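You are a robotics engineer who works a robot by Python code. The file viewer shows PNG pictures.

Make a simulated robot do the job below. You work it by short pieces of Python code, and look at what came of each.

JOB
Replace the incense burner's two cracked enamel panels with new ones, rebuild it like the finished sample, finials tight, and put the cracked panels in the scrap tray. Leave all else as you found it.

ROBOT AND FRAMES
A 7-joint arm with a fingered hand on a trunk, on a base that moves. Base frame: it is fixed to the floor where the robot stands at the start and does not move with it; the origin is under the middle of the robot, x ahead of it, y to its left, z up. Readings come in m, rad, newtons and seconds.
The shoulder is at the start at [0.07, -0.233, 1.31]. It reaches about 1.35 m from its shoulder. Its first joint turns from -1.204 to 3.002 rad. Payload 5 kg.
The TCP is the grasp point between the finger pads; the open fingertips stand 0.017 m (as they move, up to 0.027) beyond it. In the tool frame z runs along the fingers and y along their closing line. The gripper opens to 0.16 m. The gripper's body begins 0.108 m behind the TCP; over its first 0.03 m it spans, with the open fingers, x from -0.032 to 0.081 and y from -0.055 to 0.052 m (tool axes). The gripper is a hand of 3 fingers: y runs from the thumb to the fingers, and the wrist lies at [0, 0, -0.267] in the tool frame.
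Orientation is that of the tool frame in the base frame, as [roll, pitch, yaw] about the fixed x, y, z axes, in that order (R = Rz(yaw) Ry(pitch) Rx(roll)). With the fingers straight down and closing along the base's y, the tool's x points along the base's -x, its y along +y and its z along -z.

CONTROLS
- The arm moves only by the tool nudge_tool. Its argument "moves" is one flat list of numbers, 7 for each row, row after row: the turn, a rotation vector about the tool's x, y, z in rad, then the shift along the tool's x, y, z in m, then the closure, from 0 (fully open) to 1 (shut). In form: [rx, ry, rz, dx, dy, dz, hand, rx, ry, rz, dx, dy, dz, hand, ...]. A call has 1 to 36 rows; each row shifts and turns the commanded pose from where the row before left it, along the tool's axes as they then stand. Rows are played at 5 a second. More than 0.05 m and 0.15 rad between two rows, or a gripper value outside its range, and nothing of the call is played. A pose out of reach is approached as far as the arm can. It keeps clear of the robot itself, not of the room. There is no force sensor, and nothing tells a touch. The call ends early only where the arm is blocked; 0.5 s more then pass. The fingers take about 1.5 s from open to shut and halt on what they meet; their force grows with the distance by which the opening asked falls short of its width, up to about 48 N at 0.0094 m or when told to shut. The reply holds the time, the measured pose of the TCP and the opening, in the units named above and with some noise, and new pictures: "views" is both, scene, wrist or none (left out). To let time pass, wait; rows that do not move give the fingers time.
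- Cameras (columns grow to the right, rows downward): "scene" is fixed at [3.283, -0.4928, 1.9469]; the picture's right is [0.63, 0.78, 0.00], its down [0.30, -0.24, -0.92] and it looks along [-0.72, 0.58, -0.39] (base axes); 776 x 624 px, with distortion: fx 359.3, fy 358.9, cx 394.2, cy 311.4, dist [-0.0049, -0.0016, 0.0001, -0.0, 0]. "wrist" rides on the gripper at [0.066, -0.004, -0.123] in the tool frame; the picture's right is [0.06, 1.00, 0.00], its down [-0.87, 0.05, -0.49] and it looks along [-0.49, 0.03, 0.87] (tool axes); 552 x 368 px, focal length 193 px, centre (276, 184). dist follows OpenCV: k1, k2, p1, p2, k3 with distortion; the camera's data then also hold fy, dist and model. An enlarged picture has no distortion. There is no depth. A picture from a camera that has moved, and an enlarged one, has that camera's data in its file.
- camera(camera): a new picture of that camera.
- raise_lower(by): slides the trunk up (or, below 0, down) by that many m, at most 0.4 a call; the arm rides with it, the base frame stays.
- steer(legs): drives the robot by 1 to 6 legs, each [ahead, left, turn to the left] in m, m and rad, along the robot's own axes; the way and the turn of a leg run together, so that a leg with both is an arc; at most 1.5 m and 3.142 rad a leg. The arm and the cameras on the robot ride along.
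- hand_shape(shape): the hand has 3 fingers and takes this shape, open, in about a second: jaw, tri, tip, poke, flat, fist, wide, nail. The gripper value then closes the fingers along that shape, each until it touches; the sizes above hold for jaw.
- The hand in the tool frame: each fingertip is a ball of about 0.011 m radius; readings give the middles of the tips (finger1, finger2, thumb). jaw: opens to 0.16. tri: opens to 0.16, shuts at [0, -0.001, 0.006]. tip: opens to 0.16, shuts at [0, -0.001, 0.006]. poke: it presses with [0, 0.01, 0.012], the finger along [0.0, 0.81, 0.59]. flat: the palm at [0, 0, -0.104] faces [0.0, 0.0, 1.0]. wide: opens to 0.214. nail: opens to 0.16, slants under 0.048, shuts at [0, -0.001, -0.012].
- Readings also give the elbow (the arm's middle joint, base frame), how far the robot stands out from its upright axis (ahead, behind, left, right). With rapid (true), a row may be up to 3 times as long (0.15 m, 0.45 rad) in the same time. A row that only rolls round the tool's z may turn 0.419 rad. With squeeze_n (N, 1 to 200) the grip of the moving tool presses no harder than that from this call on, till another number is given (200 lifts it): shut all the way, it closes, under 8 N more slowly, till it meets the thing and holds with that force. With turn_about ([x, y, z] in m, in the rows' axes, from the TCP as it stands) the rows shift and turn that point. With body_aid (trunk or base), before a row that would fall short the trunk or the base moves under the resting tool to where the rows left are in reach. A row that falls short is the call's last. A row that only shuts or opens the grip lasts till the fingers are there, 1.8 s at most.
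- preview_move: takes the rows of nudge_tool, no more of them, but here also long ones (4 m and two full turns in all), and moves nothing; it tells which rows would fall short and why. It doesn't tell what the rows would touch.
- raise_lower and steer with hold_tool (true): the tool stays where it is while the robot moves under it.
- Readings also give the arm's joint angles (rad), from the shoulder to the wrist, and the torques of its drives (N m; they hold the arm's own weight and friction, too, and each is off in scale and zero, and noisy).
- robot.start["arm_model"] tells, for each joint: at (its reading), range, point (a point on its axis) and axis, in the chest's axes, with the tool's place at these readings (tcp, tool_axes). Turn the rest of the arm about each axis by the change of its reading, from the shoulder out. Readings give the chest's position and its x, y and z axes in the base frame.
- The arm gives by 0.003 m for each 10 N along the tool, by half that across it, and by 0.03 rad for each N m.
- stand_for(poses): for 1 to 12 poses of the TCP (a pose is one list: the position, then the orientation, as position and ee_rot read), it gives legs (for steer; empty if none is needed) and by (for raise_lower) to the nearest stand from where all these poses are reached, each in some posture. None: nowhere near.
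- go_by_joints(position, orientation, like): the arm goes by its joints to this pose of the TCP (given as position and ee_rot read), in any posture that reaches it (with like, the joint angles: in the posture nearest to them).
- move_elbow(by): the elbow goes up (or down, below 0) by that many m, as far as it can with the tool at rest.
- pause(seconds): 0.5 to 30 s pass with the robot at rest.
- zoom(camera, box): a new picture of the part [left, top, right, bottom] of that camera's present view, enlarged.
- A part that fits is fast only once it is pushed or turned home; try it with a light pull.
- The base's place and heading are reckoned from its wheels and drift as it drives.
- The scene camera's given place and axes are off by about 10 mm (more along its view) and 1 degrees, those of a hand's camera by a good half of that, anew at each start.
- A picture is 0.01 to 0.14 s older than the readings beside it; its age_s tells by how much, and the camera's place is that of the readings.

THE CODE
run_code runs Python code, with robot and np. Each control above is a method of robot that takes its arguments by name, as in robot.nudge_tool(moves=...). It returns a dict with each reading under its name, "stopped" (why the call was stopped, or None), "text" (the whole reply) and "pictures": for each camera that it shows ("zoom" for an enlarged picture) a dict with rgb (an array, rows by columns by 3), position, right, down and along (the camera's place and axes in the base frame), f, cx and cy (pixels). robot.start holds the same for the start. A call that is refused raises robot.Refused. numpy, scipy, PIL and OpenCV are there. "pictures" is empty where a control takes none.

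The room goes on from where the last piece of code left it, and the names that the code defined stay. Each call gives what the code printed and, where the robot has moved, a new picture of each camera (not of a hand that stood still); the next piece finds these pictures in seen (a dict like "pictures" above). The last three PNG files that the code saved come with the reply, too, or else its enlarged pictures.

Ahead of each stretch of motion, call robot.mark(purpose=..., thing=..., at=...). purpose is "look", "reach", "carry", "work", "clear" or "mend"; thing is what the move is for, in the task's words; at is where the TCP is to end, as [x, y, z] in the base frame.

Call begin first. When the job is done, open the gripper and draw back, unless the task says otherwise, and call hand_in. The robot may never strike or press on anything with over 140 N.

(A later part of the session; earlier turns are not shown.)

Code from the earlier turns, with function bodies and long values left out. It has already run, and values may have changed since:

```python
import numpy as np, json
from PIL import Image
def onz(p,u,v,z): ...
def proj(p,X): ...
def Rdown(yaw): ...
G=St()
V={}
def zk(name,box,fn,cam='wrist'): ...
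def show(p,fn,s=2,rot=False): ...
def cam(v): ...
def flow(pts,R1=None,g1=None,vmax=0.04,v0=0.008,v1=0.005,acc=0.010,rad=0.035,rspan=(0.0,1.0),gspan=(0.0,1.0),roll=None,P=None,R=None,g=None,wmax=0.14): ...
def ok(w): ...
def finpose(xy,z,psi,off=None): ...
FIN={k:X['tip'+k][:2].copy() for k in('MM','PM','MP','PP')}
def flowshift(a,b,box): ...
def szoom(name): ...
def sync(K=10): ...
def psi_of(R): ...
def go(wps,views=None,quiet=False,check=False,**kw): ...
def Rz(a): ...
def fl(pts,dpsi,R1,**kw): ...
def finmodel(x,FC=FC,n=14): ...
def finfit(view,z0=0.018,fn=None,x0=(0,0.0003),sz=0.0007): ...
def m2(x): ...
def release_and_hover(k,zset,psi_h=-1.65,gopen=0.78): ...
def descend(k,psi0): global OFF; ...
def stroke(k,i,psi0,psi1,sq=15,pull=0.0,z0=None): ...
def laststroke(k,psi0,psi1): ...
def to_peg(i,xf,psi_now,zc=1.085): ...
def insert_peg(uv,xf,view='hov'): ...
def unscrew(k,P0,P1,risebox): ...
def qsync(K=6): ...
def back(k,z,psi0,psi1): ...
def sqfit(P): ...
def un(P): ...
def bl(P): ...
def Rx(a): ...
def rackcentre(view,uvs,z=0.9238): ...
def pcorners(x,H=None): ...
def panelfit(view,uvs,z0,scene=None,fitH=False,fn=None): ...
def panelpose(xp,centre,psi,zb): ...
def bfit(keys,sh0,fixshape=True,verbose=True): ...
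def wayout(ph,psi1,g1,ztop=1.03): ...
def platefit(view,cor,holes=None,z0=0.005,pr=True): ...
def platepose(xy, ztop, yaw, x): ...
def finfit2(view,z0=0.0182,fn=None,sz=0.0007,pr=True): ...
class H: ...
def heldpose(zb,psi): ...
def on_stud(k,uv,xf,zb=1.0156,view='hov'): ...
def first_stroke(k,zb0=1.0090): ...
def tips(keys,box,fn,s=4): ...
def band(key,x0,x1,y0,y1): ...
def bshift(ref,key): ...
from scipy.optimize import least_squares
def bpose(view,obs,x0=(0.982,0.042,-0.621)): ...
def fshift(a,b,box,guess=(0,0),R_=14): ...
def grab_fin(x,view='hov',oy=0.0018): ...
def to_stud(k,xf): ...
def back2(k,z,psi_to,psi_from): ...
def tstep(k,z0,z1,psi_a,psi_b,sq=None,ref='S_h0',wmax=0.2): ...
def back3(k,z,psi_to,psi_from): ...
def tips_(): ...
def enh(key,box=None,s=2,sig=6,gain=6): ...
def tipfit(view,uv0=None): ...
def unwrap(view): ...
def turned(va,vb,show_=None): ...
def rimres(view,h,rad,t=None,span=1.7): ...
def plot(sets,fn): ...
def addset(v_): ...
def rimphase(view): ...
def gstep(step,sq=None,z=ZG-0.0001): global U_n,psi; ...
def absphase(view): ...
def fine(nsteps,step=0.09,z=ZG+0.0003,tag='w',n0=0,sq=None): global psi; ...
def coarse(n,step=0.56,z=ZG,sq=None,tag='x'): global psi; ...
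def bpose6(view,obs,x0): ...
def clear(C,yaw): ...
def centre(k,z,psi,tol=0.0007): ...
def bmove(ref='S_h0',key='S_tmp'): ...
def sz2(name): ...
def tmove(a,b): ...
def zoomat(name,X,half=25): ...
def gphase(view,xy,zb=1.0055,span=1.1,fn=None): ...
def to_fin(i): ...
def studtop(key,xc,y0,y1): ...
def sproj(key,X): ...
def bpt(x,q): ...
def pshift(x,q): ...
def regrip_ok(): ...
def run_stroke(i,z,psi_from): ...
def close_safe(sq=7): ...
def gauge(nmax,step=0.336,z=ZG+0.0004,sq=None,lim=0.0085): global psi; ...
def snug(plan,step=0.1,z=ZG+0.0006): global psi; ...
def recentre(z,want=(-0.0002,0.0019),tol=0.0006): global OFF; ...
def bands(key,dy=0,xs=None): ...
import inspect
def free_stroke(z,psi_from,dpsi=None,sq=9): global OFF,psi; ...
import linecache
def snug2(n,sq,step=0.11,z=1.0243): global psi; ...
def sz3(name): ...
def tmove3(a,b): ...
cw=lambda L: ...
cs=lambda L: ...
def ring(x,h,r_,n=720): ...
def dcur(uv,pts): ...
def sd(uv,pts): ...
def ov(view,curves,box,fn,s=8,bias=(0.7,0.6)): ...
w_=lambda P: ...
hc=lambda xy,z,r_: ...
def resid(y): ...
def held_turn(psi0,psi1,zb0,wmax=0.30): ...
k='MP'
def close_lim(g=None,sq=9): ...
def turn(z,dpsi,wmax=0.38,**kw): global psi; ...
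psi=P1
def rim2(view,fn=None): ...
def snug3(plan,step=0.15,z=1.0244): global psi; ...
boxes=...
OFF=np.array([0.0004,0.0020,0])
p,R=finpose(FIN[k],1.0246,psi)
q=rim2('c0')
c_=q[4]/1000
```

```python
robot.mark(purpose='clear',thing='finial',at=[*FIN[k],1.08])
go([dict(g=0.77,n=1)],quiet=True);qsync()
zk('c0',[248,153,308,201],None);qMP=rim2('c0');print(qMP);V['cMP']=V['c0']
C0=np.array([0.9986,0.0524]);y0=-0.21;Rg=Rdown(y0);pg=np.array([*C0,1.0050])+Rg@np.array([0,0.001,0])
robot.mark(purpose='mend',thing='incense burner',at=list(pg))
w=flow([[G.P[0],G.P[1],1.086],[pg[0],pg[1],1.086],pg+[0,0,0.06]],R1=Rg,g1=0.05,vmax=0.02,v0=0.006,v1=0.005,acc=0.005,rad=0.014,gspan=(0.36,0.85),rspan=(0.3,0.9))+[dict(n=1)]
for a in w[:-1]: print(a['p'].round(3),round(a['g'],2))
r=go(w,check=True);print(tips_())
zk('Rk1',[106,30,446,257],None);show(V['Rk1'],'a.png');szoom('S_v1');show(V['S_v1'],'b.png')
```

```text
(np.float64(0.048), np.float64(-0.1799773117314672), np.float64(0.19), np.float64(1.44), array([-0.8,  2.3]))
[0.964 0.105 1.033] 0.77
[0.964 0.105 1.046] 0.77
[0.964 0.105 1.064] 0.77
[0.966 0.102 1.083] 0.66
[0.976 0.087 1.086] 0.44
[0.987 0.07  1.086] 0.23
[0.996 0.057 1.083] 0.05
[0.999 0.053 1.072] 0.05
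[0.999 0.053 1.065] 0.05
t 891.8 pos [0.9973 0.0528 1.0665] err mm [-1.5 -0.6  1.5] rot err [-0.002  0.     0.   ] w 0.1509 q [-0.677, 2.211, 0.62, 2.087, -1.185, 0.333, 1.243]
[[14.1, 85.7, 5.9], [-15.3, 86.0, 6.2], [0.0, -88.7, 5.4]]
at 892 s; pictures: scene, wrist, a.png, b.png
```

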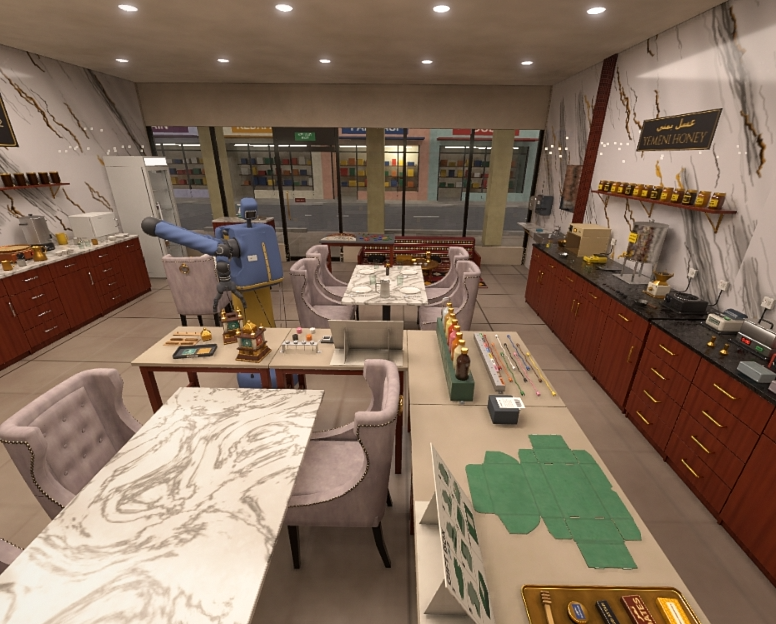

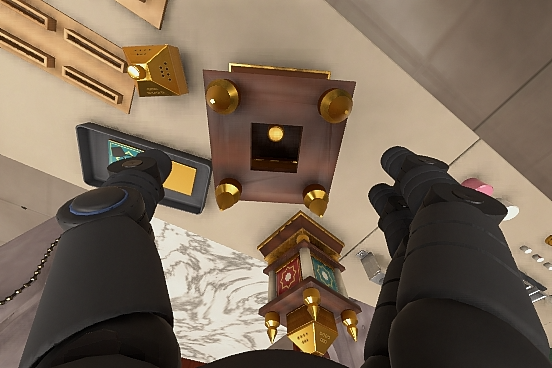

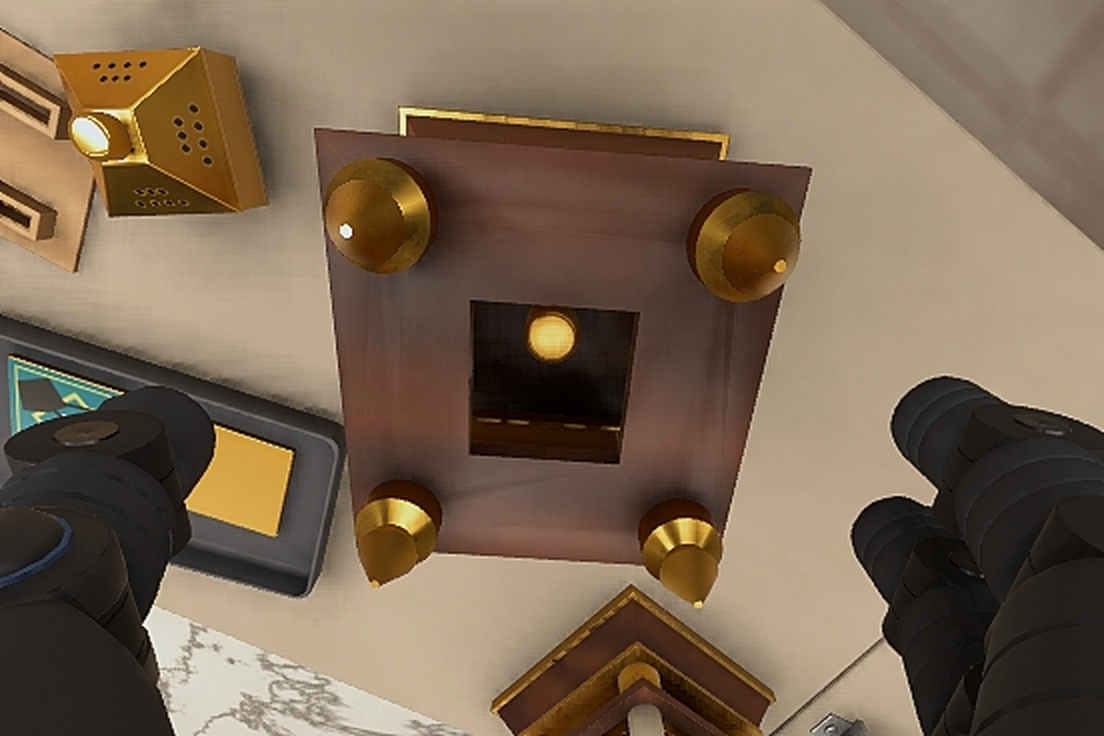

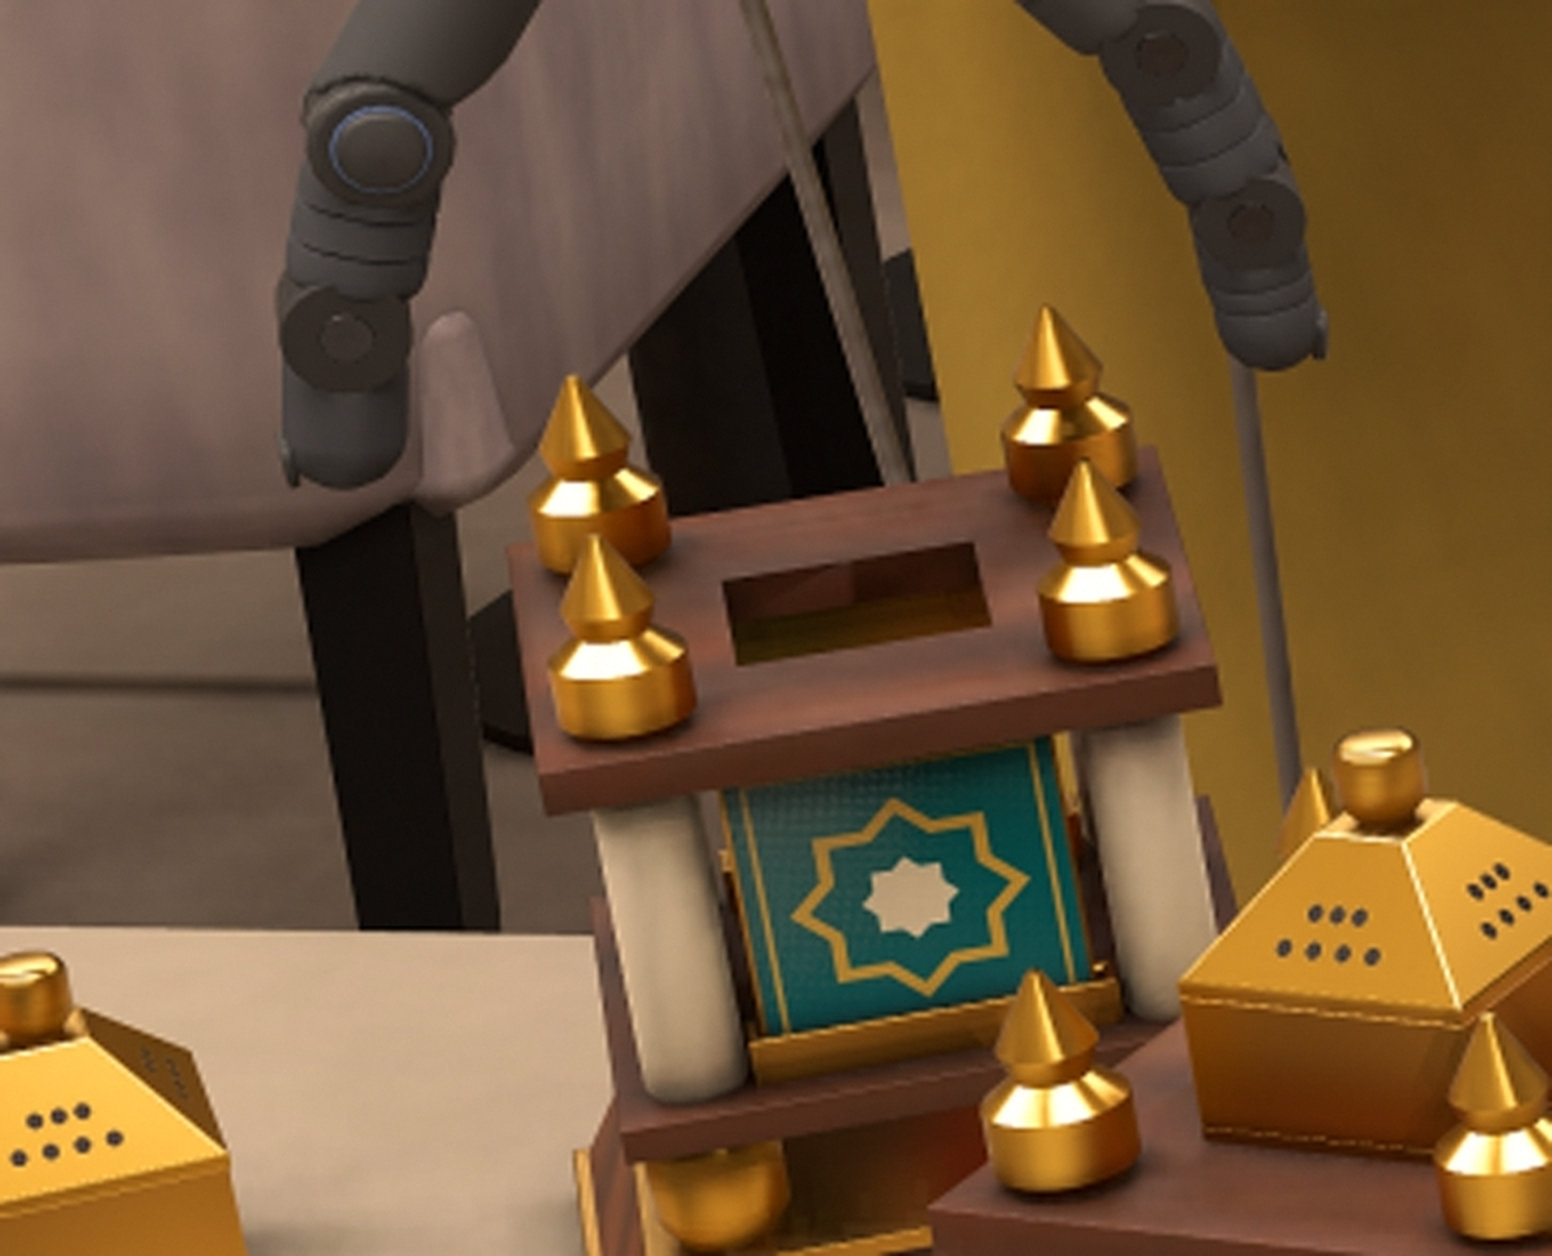

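```python
bx,F=bpose('Rk1',[('MM',.046,1.0478,(345.5,231)),('MP',.046,1.0478,(780,266)),('PM',.046,1.0478,(374,583)),('PP',.046,1.0478,(698,604)),('MM',.064,1.0055,(314,128)),('MP',.064,1.0055,(812,169))],x0=(0.99,0.05,-0.2))
c=cam('Rk1')
print('base corners',[onz(c,u/2,v/2,0.858).round(4) for u,v in ((399,106),(731,135))])
print('lid eave',[onz(c,u/2,v/2,0.886).round(4) for u,v in ((54,54),(201,46),(242,211),(106,216))])
print('lid box bottom',[onz(c,u/2,v/2,0.856).round(4) for u,v in ((235,56),(270,204))])
print('tray',[onz(c,u/2,v/2,0.87).round(4) for u,v in ((347,425),(308,598),(0,313))])
sc=cam('S_v1')
for q in F:
    u,v=proj(sc,np.array([*F[q],1.0052+0.0195]));x0=int(round(u-8.2));b_=band('S_v1',x0,x0+5,int(v-16),int(v+24));print(q,round(u,1),(b_-v).round(2))
```

```text
burner [ 0.9998  0.0522 -0.2174  0.0004] rms 0.52
base corners [array([ 0.9107, -0.0048,  0.858 ]), array([0.9436, 0.1428, 0.858 ])]
lid eave [array([ 0.8757, -0.1308,  0.886 ]), array([ 0.8818, -0.0715,  0.886 ]), array([ 0.941 , -0.0785,  0.886 ]), array([ 0.9342, -0.1395,  0.886 ])]
lid box bottom [array([ 0.882 , -0.0715,  0.856 ]), array([ 0.9406, -0.0778,  0.856 ])]
tray [array([ 1.0524, -0.0702,  0.87  ]), array([ 1.1657, -0.1323,  0.87  ]), array([ 0.9685, -0.2257,  0.87  ])]
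MM 293.7 [ 2.35 19.27]
PM 305.9 [ 2.63 20.21]
MP 529.3 [ 1.41 18.14]
PP 549.2 [ 2.   19.42]
at 892 s; pictures: none, as the robot has not moved
```

```python
qsync();C0=bx[:2].copy()+[-0.0004,0];y0=bx[2];Rg=Rdown(y0);pg=np.array([*C0,1.0055])+Rg@np.array([0,0.001,0])
robot.mark(purpose='mend',thing='incense burner',at=list(pg))
r=go(flow([pg],R1=Rg,g1=0.08,vmax=0.02,v0=0.005,v1=0.003,acc=0.004,gspan=(0.5,1.0),rspan=(0,0.4)),check=True,quiet=True)
r=go([dict(g=1.0,n=1),dict(n=2)],squeeze_n=20);print(tips_());qsync()
assert all(62<abs(f[1])<82 for f in tips_())
C1=np.array([0.9823,0.0420]);y1=-0.621-0.01
P0_,R0_=G.P.copy(),G.R.copy();offc=P0_-np.array([*C0,P0_[2]]);w=[];N_=13
for i in range(1,N_+1):
    t=i/N_;s_=0.35*t+0.65*(0.5-0.5*np.cos(np.pi*t));a=(y1-y0)*s_;C=C0+(C1-C0)*min(1.0,s_*1.15)*1.08
    w.append(dict(p=np.array([*C,P0_[2]])+Rz(a)@offc+[0,0,0.0008],R=Rz(a)@R0_,n=1))
robot.mark(purpose='mend',thing='incense burner',at=list(w[-1]['p']))
zk('Rk2',[126,40,426,260],None)
r=go(w[:5],check=True);print(tips_(),r['joint torques'])
zk('Rk3',[126,40,426,260],None);show(V['Rk2'],'a.png');show(V['Rk3'],'b.png');szoom('S_v2');Image.fromarray(V['S_v2']['rgb']).save('c.png')
```

```text
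t 895.4 pos [0.9996 0.0544 1.0063] err mm [-0.   1.2  0.8] rot err [0.005 0.001 0.003] w 0.1162 q [-0.77, 2.204, 0.606, 2.086, -1.121, 0.251, 1.255]
[[14.5, 68.7, 5.5], [-14.8, 68.8, 5.4], [0.2, -75.5, 4.4]]
t 896.8 pos [0.9937 0.0504 1.0096] err mm [1.5 1.6 3.3] rot err [ 0.005 -0.     0.047] w 0.114 q [-0.757, 2.189, 0.604, 2.098, -1.133, 0.248, 1.349]
[[15.7, 69.3, 5.5], [-14.9, 70.1, 5.6], [0.0, -69.9, 5.1]] [28.95, 18.87, 9.3, -4.85, -2.49, -0.2, 1.37]
at 897 s; pictures: scene, wrist, a.png, b.png, c.png
```

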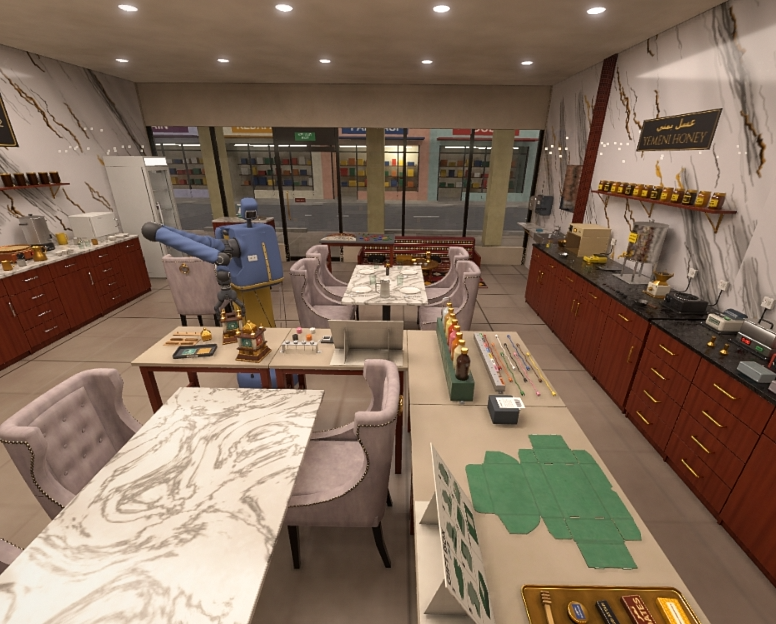

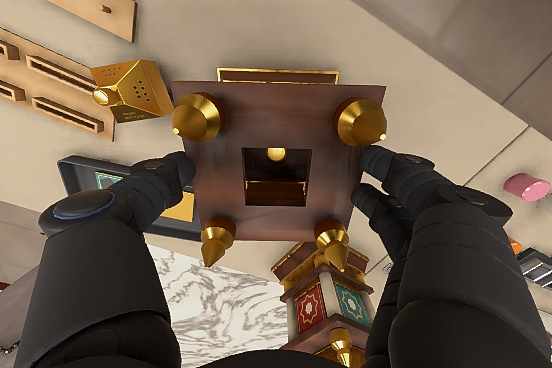

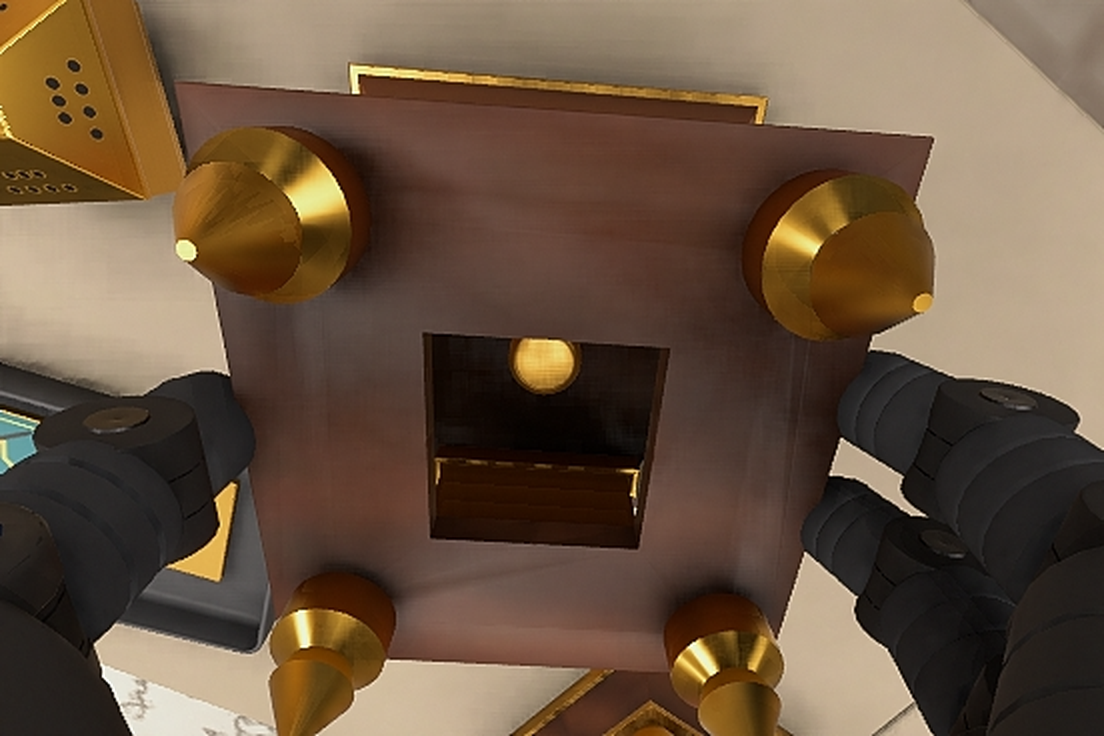

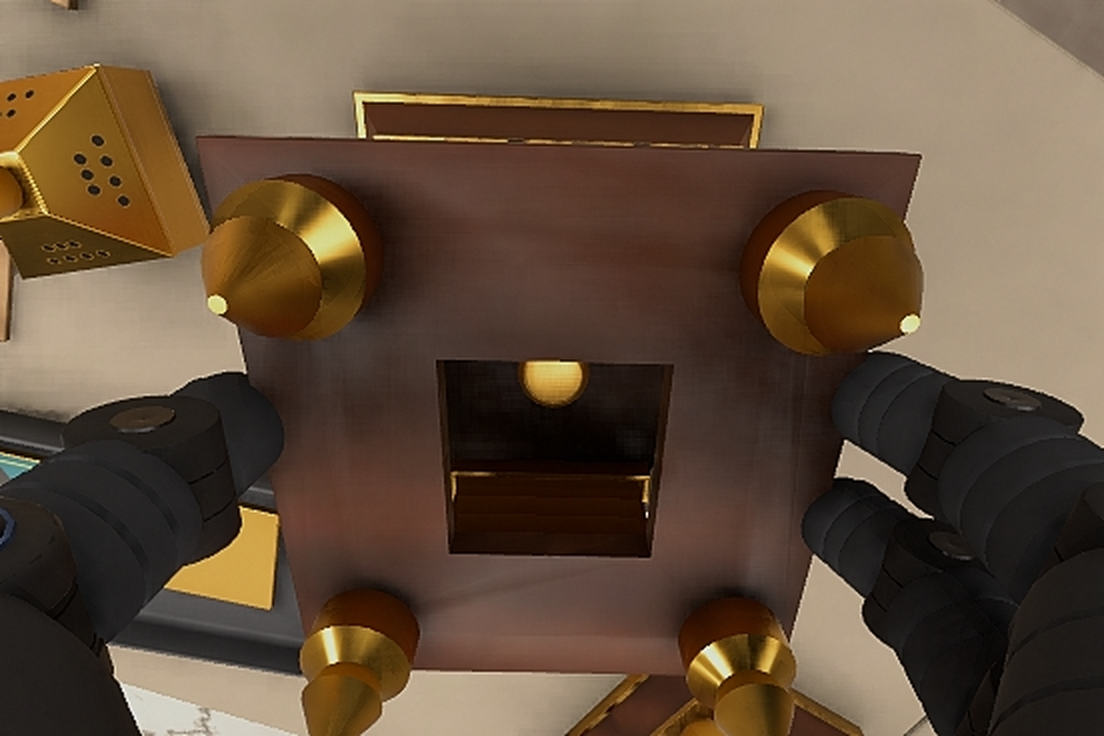

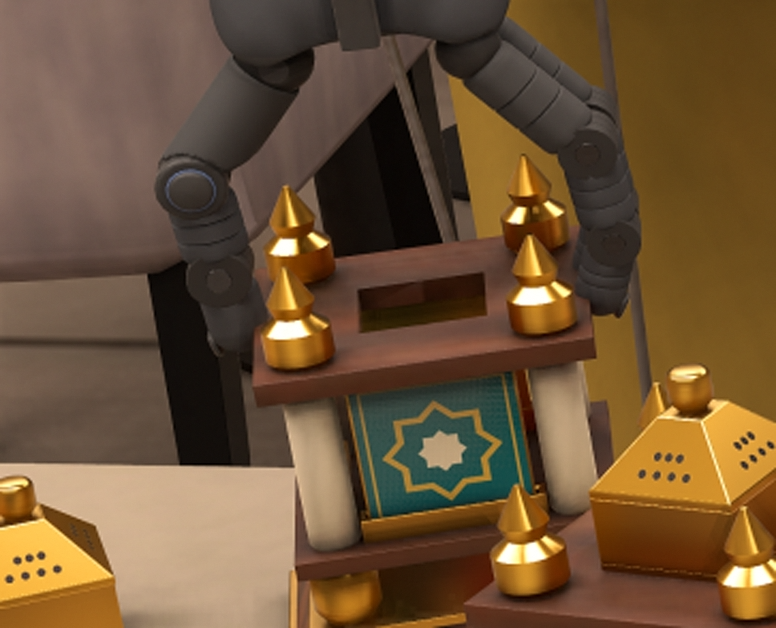

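```python
w2=[]
for j,a in enumerate(w[5:]):
    s_=min(1,(j+1)/5);w2.append(dict(p=a['p']+[0,0,-0.0015*s_],R=Rz(-0.075*s_)@a['R'],n=1))
w2+=[dict(p=w2[-1]['p']+[0.001,0.001,0],R=Rz(0.04)@w2[-1]['R'],n=1)]
r=go(w2,check=True);print(tips_(),r['joint torques'])
zk('Rk3',[106,30,446,257],None);show(V['Rk3'],'a.png');szoom('S_v2');show(V['S_v2'],'b.png')
```

```text
t 899.0 pos [0.9826 0.0441 1.0078] err mm [0.3 1.  3. ] rot err [ 0.01  -0.003  0.038] w 0.1124 q [-0.756, 2.152, 0.614, 2.117, -1.155, 0.232, 1.655]
[[15.0, 67.1, 5.8], [-14.4, 68.0, 6.3], [1.0, -72.3, 4.7]] [27.98, 20.57, 12.69, -3.61, -1.16, -0.1, 1.07]
at 899 s; pictures: scene, wrist, a.png, b.png
```

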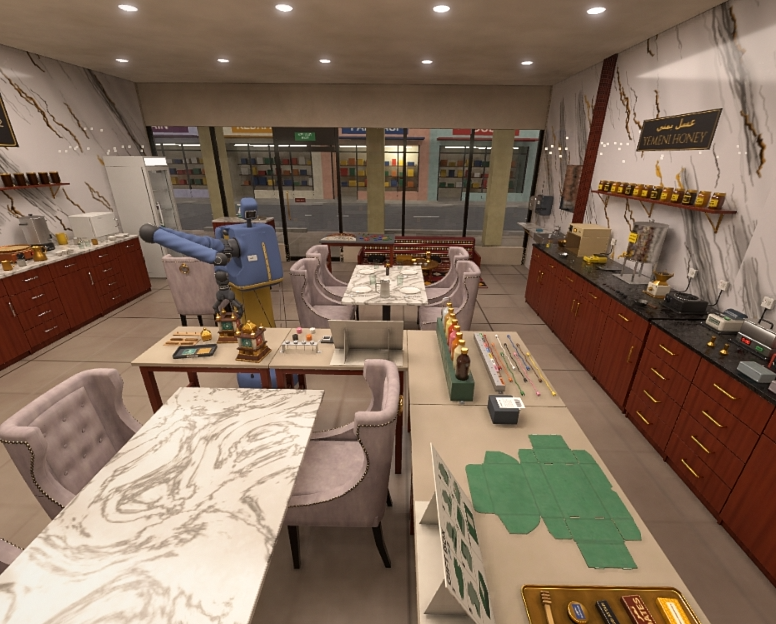

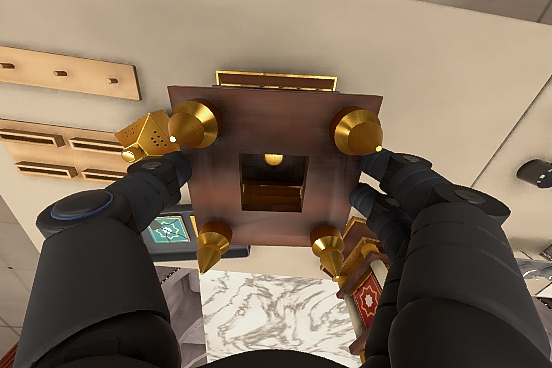

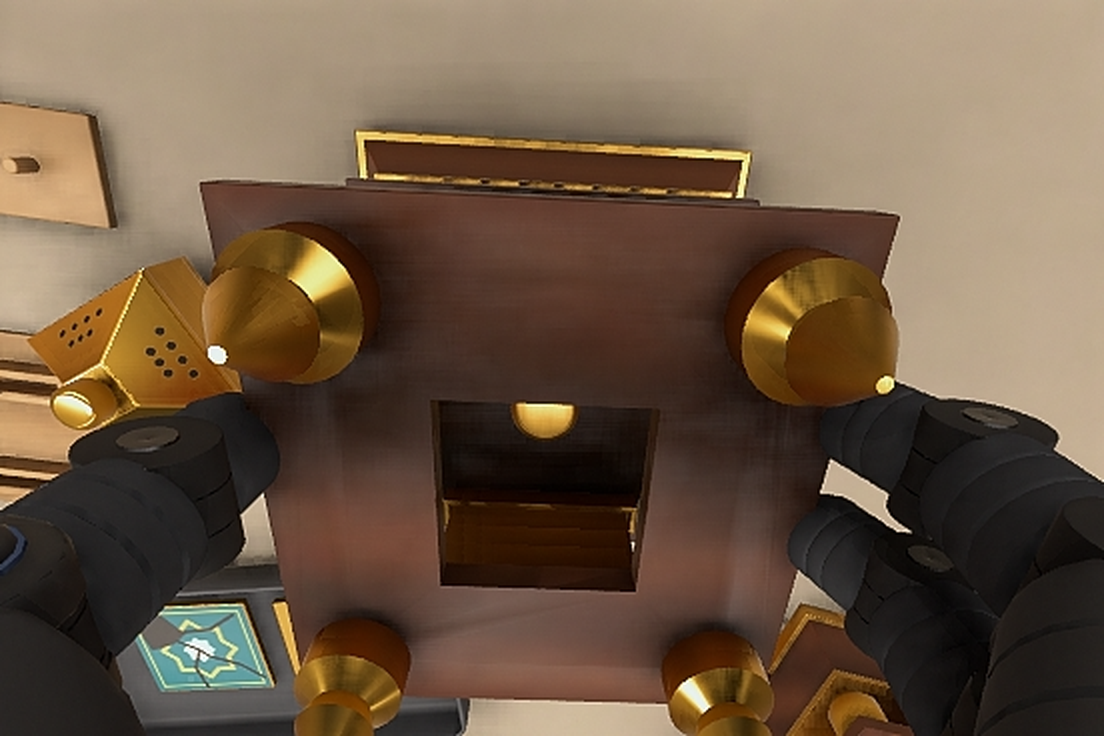

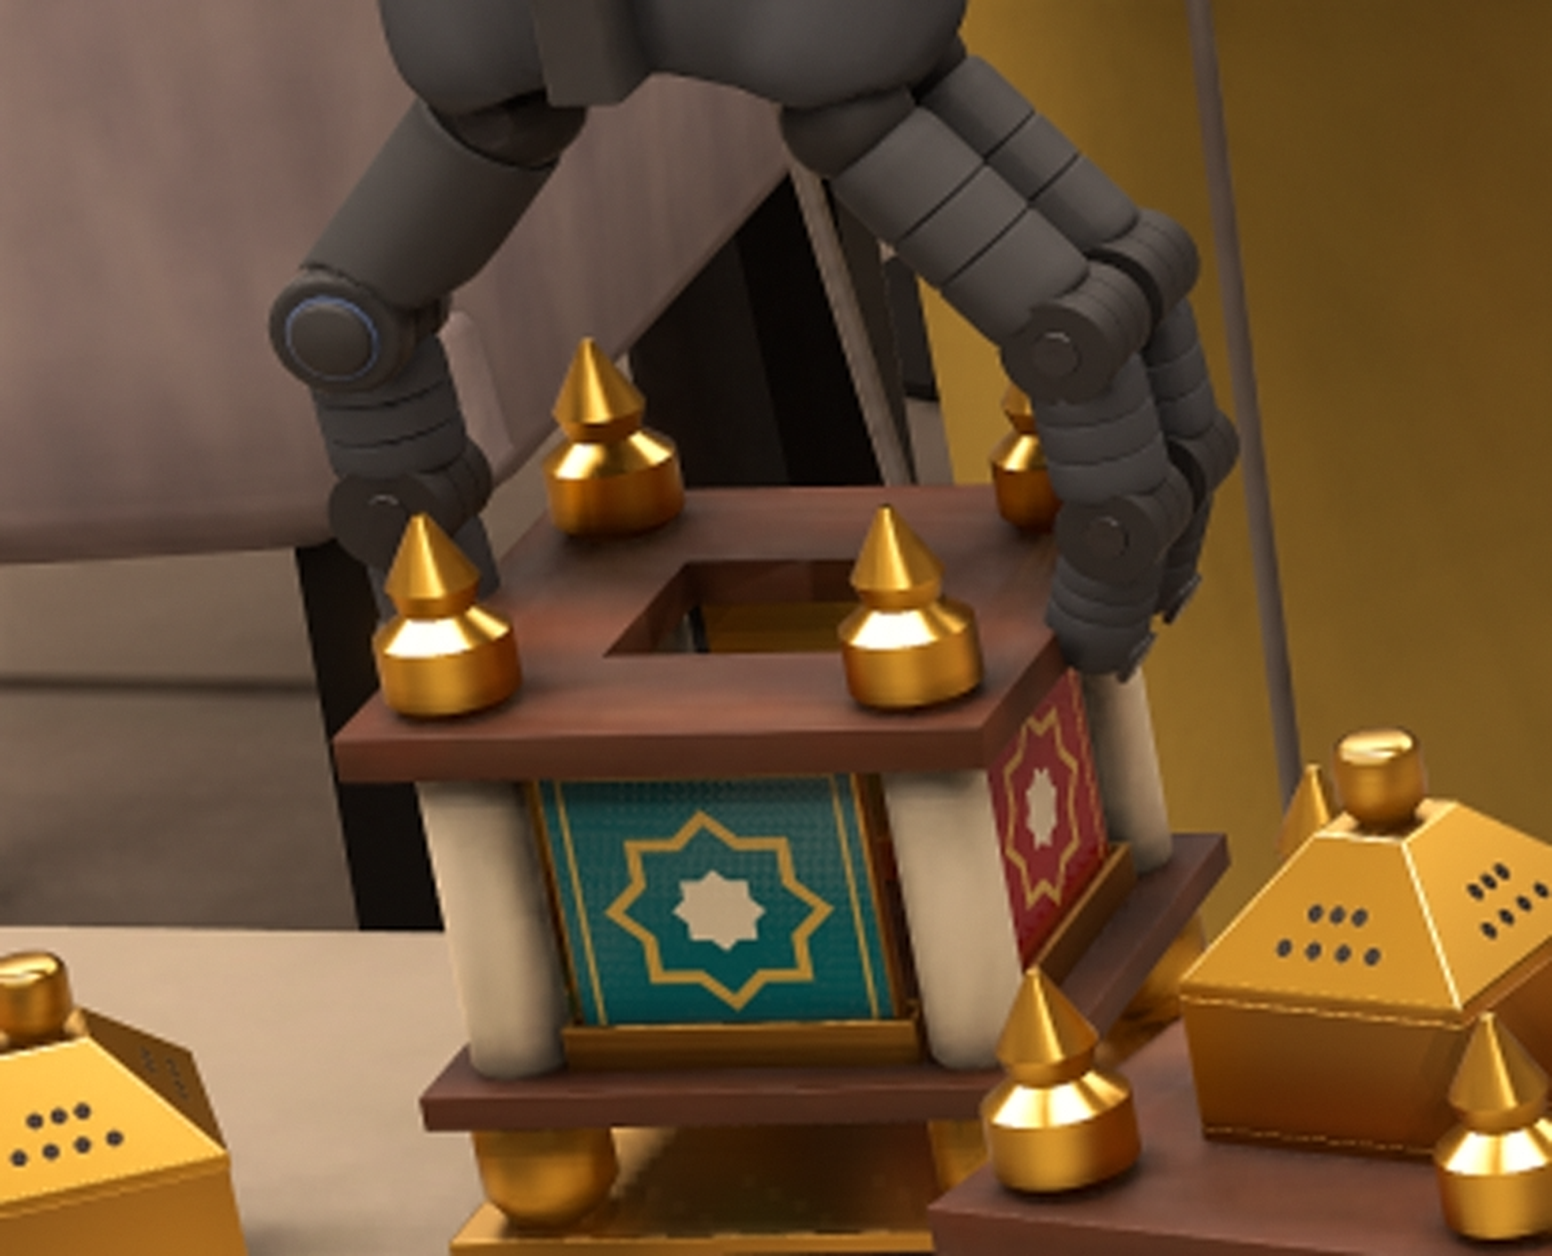

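```python
bx,F=bpose('Rk3',[('MM',.046,1.0478,(217,355)),('MP',.046,1.0478,(885,384)),('MM',.064,1.0055,(201,183)),('MP',.064,1.0055,(899,216)),('MM',.0245,1.0055,(431,400)),('MP',.0245,1.0055,(660,410)),('PP',.0245,1.0055,(636,591)),('PM',.0245,1.0055,(440,585))],x0=(0.99,0.04,-0.6))
c=cam('Rk3');print('peg board',[onz(c,u/2,v/2,0.856).round(3) for u,v in ((110,227),(91,116),(0,215))],'peg',onz(c,9/2,163/2,0.868).round(3))
c=cam('Rk1');print('rack',[onz(c,u/2,v/2,0.856).round(3) for u,v in ((75,272),(96,180),(0,28))],'rails',[onz(c,u/2,v/2,0.868).round(3) for u,v in ((60,100),(52,135),(40,210),(35,238))])
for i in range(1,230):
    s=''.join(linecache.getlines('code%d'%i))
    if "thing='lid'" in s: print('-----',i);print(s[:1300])
```

```text
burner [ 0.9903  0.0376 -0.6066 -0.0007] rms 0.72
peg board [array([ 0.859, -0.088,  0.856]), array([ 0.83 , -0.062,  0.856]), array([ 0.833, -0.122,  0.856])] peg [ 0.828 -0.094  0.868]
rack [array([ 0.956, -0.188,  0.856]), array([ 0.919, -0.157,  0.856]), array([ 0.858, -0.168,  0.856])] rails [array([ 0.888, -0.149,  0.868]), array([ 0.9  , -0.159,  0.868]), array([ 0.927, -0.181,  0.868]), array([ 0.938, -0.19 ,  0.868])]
at 899 s; pictures: none, as the robot has not moved
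```

```python
robot.mark(purpose='clear',thing='incense burner',at=[0.982,0.043,1.085])
go([dict(g=0.05,n=1)],quiet=True);print(qsync(),tips_())
LC=np.array([0.9082,-0.1051]);psl=1.455;psi_n=float(np.arctan2(-G.R[1,0],-G.R[0,0]));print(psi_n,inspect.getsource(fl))
w=fl([[G.P[0],G.P[1],1.092],[LC[0],LC[1],1.092],[LC[0],LC[1],0.975]],psl-psi_n,Rdown(psl),g1=0.53,rad=[0.02,0.04],rspan=(0.21,0.68),gspan=(0.22,0.6),vmax=0.035,v0=0.008,v1=0.008,acc=0.008,wmax=0.25)+[dict(n=1)]
for a in w[:-1]: print(a['p'].round(3),round(a['g'],2),round(np.arctan2(-a['R'][1,0],-a['R'][0,0]),2))
print(ok(w))
```

```text
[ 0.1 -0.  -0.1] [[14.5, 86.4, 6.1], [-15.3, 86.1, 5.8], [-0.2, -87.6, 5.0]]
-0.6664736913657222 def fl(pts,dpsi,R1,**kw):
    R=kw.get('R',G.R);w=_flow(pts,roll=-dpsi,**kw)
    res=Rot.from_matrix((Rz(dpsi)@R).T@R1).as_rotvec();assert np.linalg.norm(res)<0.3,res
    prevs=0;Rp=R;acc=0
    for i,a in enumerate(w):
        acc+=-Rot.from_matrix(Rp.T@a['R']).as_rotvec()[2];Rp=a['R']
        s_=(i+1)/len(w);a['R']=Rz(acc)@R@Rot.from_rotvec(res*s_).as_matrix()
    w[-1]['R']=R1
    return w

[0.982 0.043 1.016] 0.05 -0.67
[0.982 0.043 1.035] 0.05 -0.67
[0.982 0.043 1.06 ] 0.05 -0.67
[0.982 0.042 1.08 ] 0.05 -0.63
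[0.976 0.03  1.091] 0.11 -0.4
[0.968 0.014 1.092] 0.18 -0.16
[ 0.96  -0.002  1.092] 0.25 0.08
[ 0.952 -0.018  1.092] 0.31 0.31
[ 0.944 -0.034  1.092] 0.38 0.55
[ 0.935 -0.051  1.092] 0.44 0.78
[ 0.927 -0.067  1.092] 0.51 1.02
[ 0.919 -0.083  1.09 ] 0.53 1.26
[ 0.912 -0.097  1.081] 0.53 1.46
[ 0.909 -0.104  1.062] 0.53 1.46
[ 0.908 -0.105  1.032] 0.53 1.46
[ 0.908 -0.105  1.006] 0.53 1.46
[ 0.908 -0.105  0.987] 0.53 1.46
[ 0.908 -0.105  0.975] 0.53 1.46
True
at 900 s; pictures: scene, wrist
```

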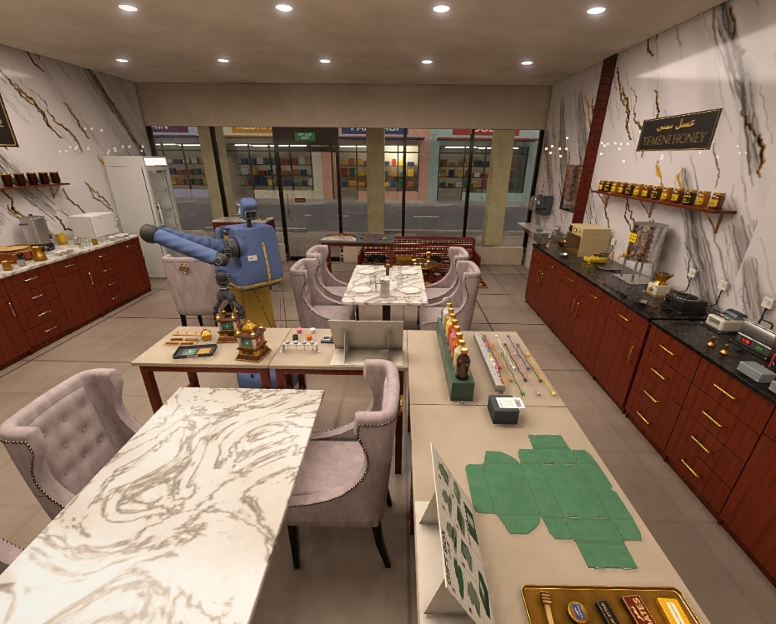

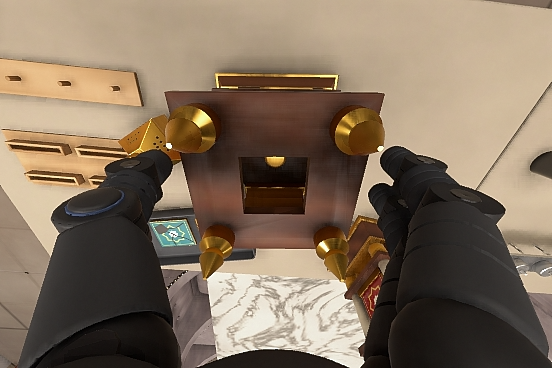

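```python
robot.mark(purpose='reach',thing='lid',at=[LC[0],LC[1],0.8836])
r=go(w,rapid=True,check=True);print(tips_())
zk('L1',[196,70,356,177],None);show(V['L1'],'a.png');szoom('S_v3');show(V['S_v3'],'b.png')
if 'D1' in V: show(V['D1'],'c.png')
```

```text
t 904.2 pos [ 0.9067 -0.1054  0.9761] err mm [-1.5 -0.3  1.1] rot err [ 0.001 -0.004  0.004] w 0.075 q [-0.354, 2.0, 0.086, 2.135, -1.108, 0.178, -0.702]
[[14.6, 47.9, 6.2], [-14.6, 47.9, 6.0], [-0.2, -49.4, 4.9]]
at 904 s; pictures: scene, wrist, a.png, b.png, c.png
```

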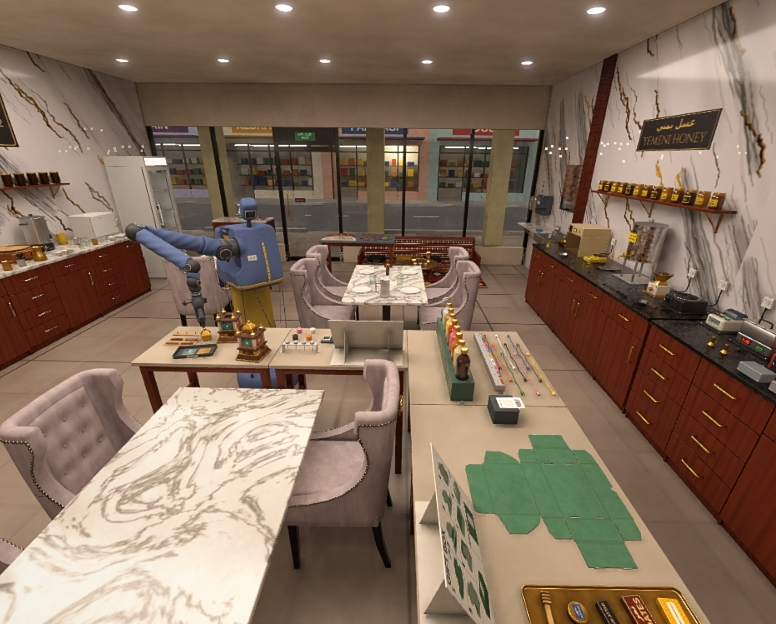

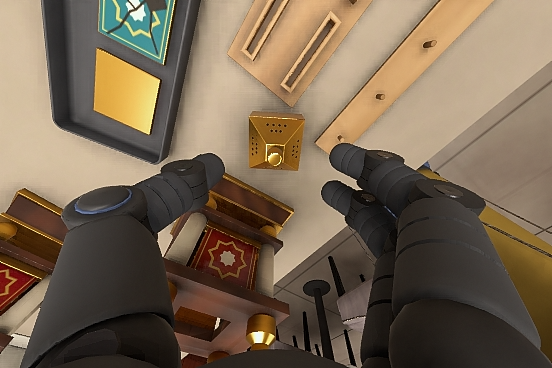

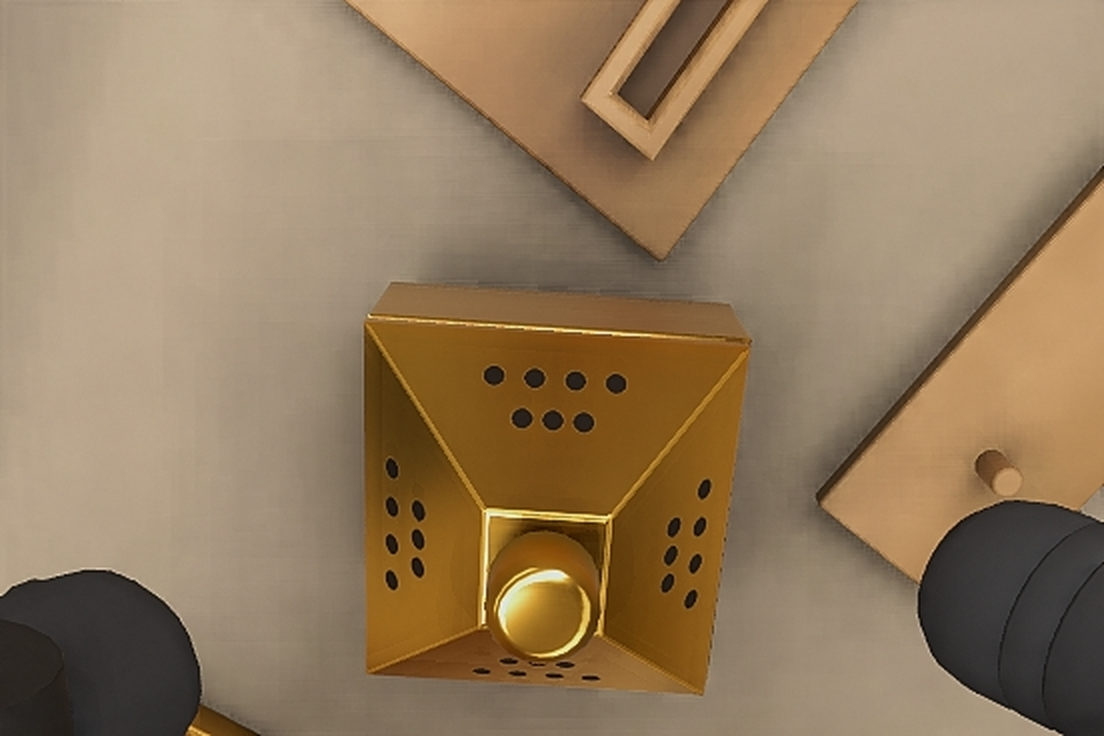

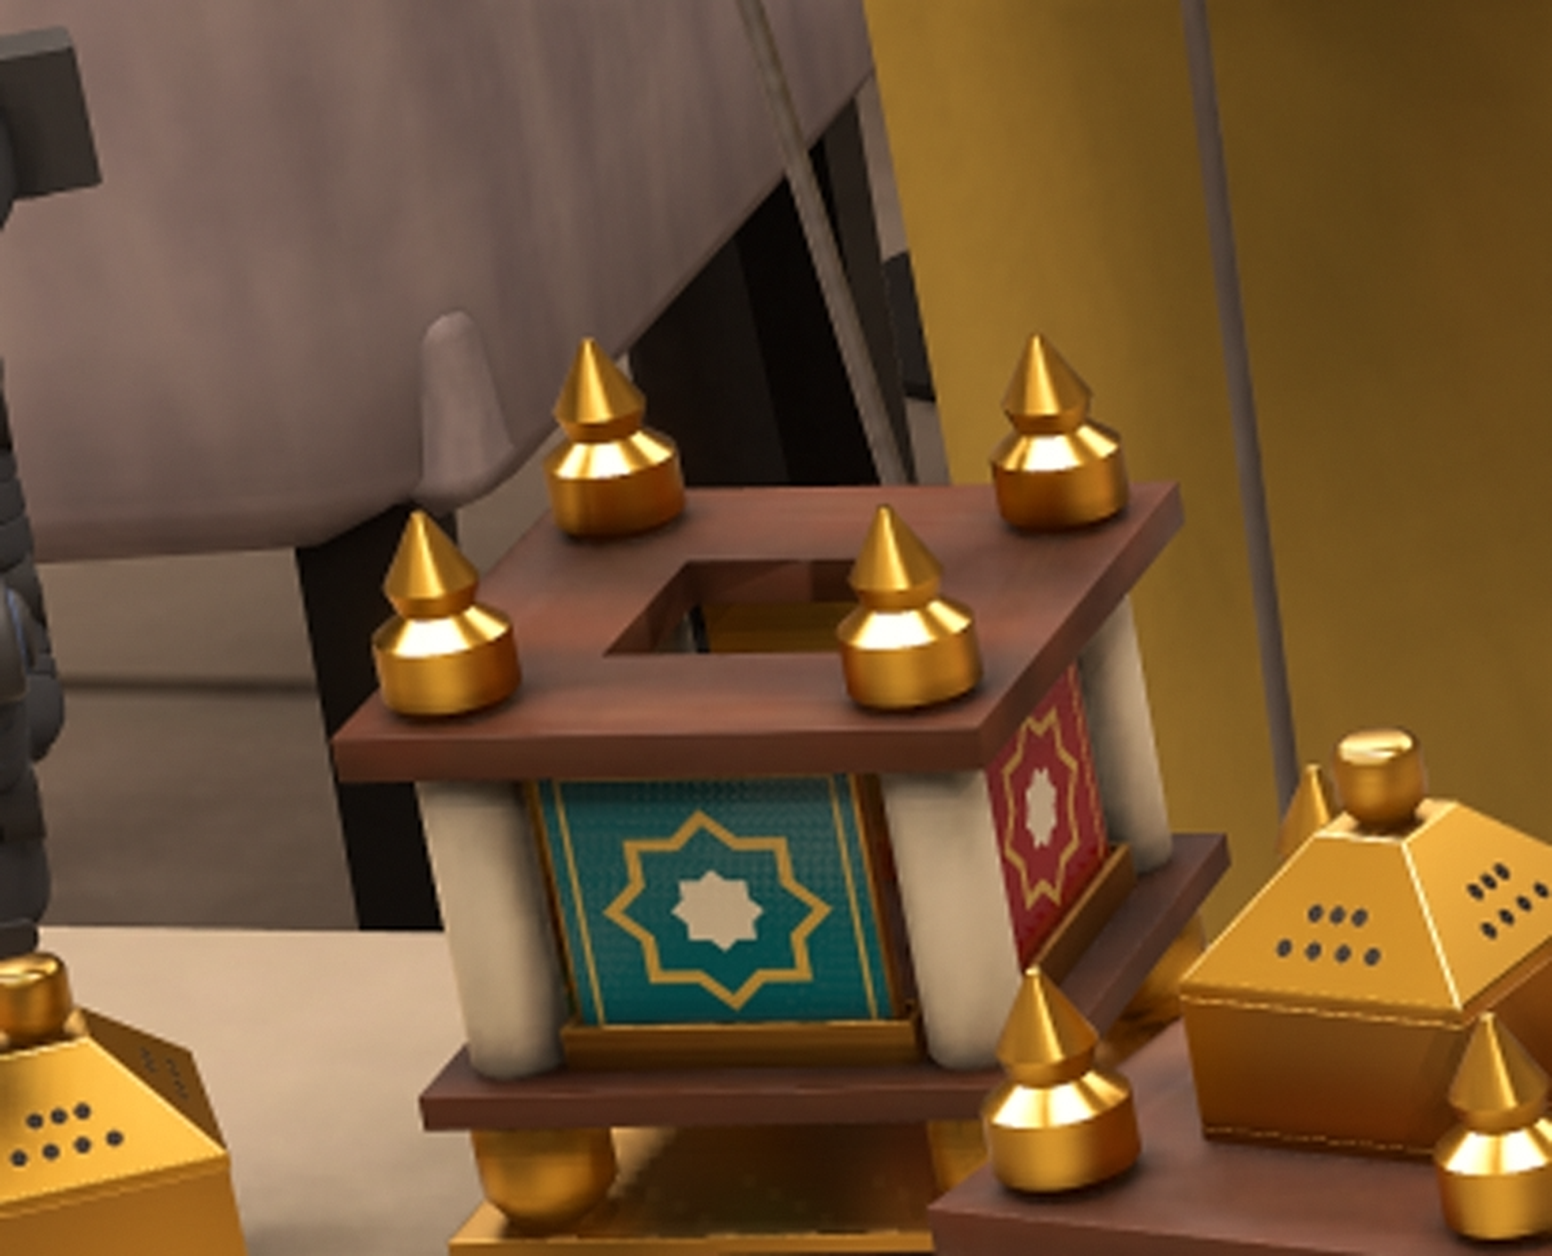

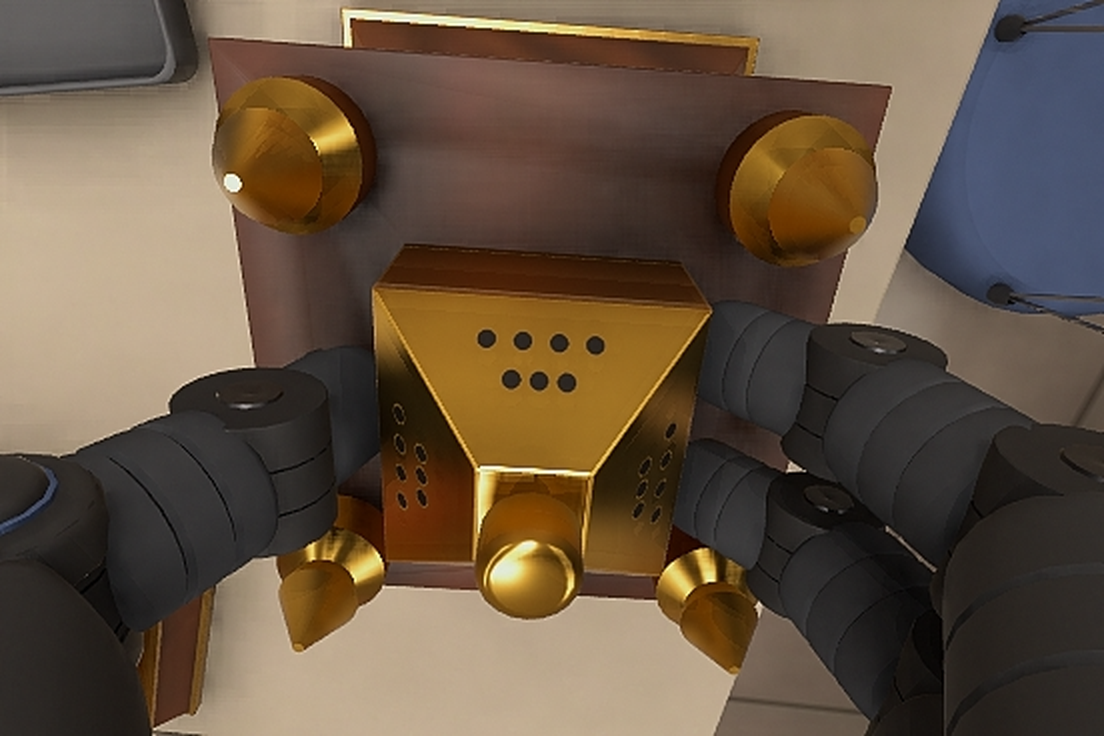

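```python
def lidpts(sh):
    a,he,at,ht=sh;S4=[(1,-1),(1,1),(-1,1),(-1,-1)]
    return np.array([(sx*a,sy*a,-he) for sx,sy in S4]+[(a,-a,0),(a,a,0)]+[(sx*at,sy*at,-ht) for sx,sy in S4])   # tool-like axes: z down, origin at the box bottom
oL=np.array([(364,318),(751,341),(704,695),(365,673),(391,282),(731,304),(483,510),(613,517),(604,637),(480,628)])/2
oD=np.array([(373,286),(712,308),(668,575),(383,560),(403,244),(682,262),(474,466),(595,472)])/2
cL,cD=cam('L1'),cam('D1')
def f(x):
    L_=lidpts(x[:4]);PL=np.array([x[4],x[5],x[7]])+L_@Rdown(x[6]).T;PD=np.array([x[8],x[9],x[11]])+L_[:8]@Rdown(x[10]).T
    return np.r_[(proj(cL,PL)-oL).ravel(),(proj(cD,PD)-oD).ravel(),(x[7]-0.856)/0.002,(x[11]-1.0055)/0.0007]
s=least_squares(f,[0.029,0.03,0.01,0.055,0.908,-0.105,1.455,0.856,0.982,0.042,0.95,1.0055]);LS=s.x[:4];print(s.x.round(4),np.sqrt(np.mean(s.fun**2)).round(2))
bD,FD=bpose('D1',[('PM',.046,1.0481,(232,182)),('MM',.046,1.0481,(857,225)),('PP',.046,1.0481,(298,648)),('MP',.046,1.0481,(733,670)),('PM',.064,1.0055,(208,38)),('MM',.064,1.0055,(891,86))])
print('D1 tool',cD['tool'][1],'L1 tool',cL['tool'][1],G.P);lx=s.x
```

```text
[ 0.0297  0.0319  0.0094  0.0566  0.9089 -0.0994  1.4595  0.8579  0.9826
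  0.0427  0.9537  1.0051] 0.85
burner [ 0.9826  0.0416 -0.6196  0.0002] rms 0.39
D1 tool [0.9806 0.0401 1.0341] L1 tool [ 0.9074 -0.1058  0.9759] [ 0.9082 -0.1051  0.975 ]
at 904 s; pictures: none, as the robot has not moved
```

```python
qsync();psl=1.4595;Rg=Rdown(psl);pg=np.array([0.9094,-0.0987,0.8836])
robot.mark(purpose='reach',thing='lid',at=list(pg))
r=go(flow([pg+[0,0,0.05],pg],R1=Rg,vmax=0.02,v0=0.006,v1=0.003,acc=0.004,rad=0.02,rspan=(0,0.4)),check=True)
r=go([dict(g=1.0,n=1),dict(n=1)],squeeze_n=12);print(tips_())
zk('L2',[176,95,376,228],None);show(V['L2'],'a.png')
```

```text
t 906.1 pos [ 0.9108 -0.0994  0.8829] err mm [ 1.4 -0.7 -0.7] rot err [0.002 0.    0.   ] w 0.075 q [-0.595, 1.998, 0.136, 2.101, -0.972, 0.061, -0.695]
t 907.9 pos [ 0.9107 -0.0992  0.8828] err mm [ 1.3 -0.5 -0.8] rot err [0.002 0.    0.   ] w 0.0538 q [-0.595, 1.998, 0.136, 2.101, -0.972, 0.061, -0.695]
[[14.6, 37.6, 5.9], [-14.8, 37.8, 5.8], [-0.3, -38.2, 5.3]]
at 908 s; pictures: scene, wrist, a.png
```

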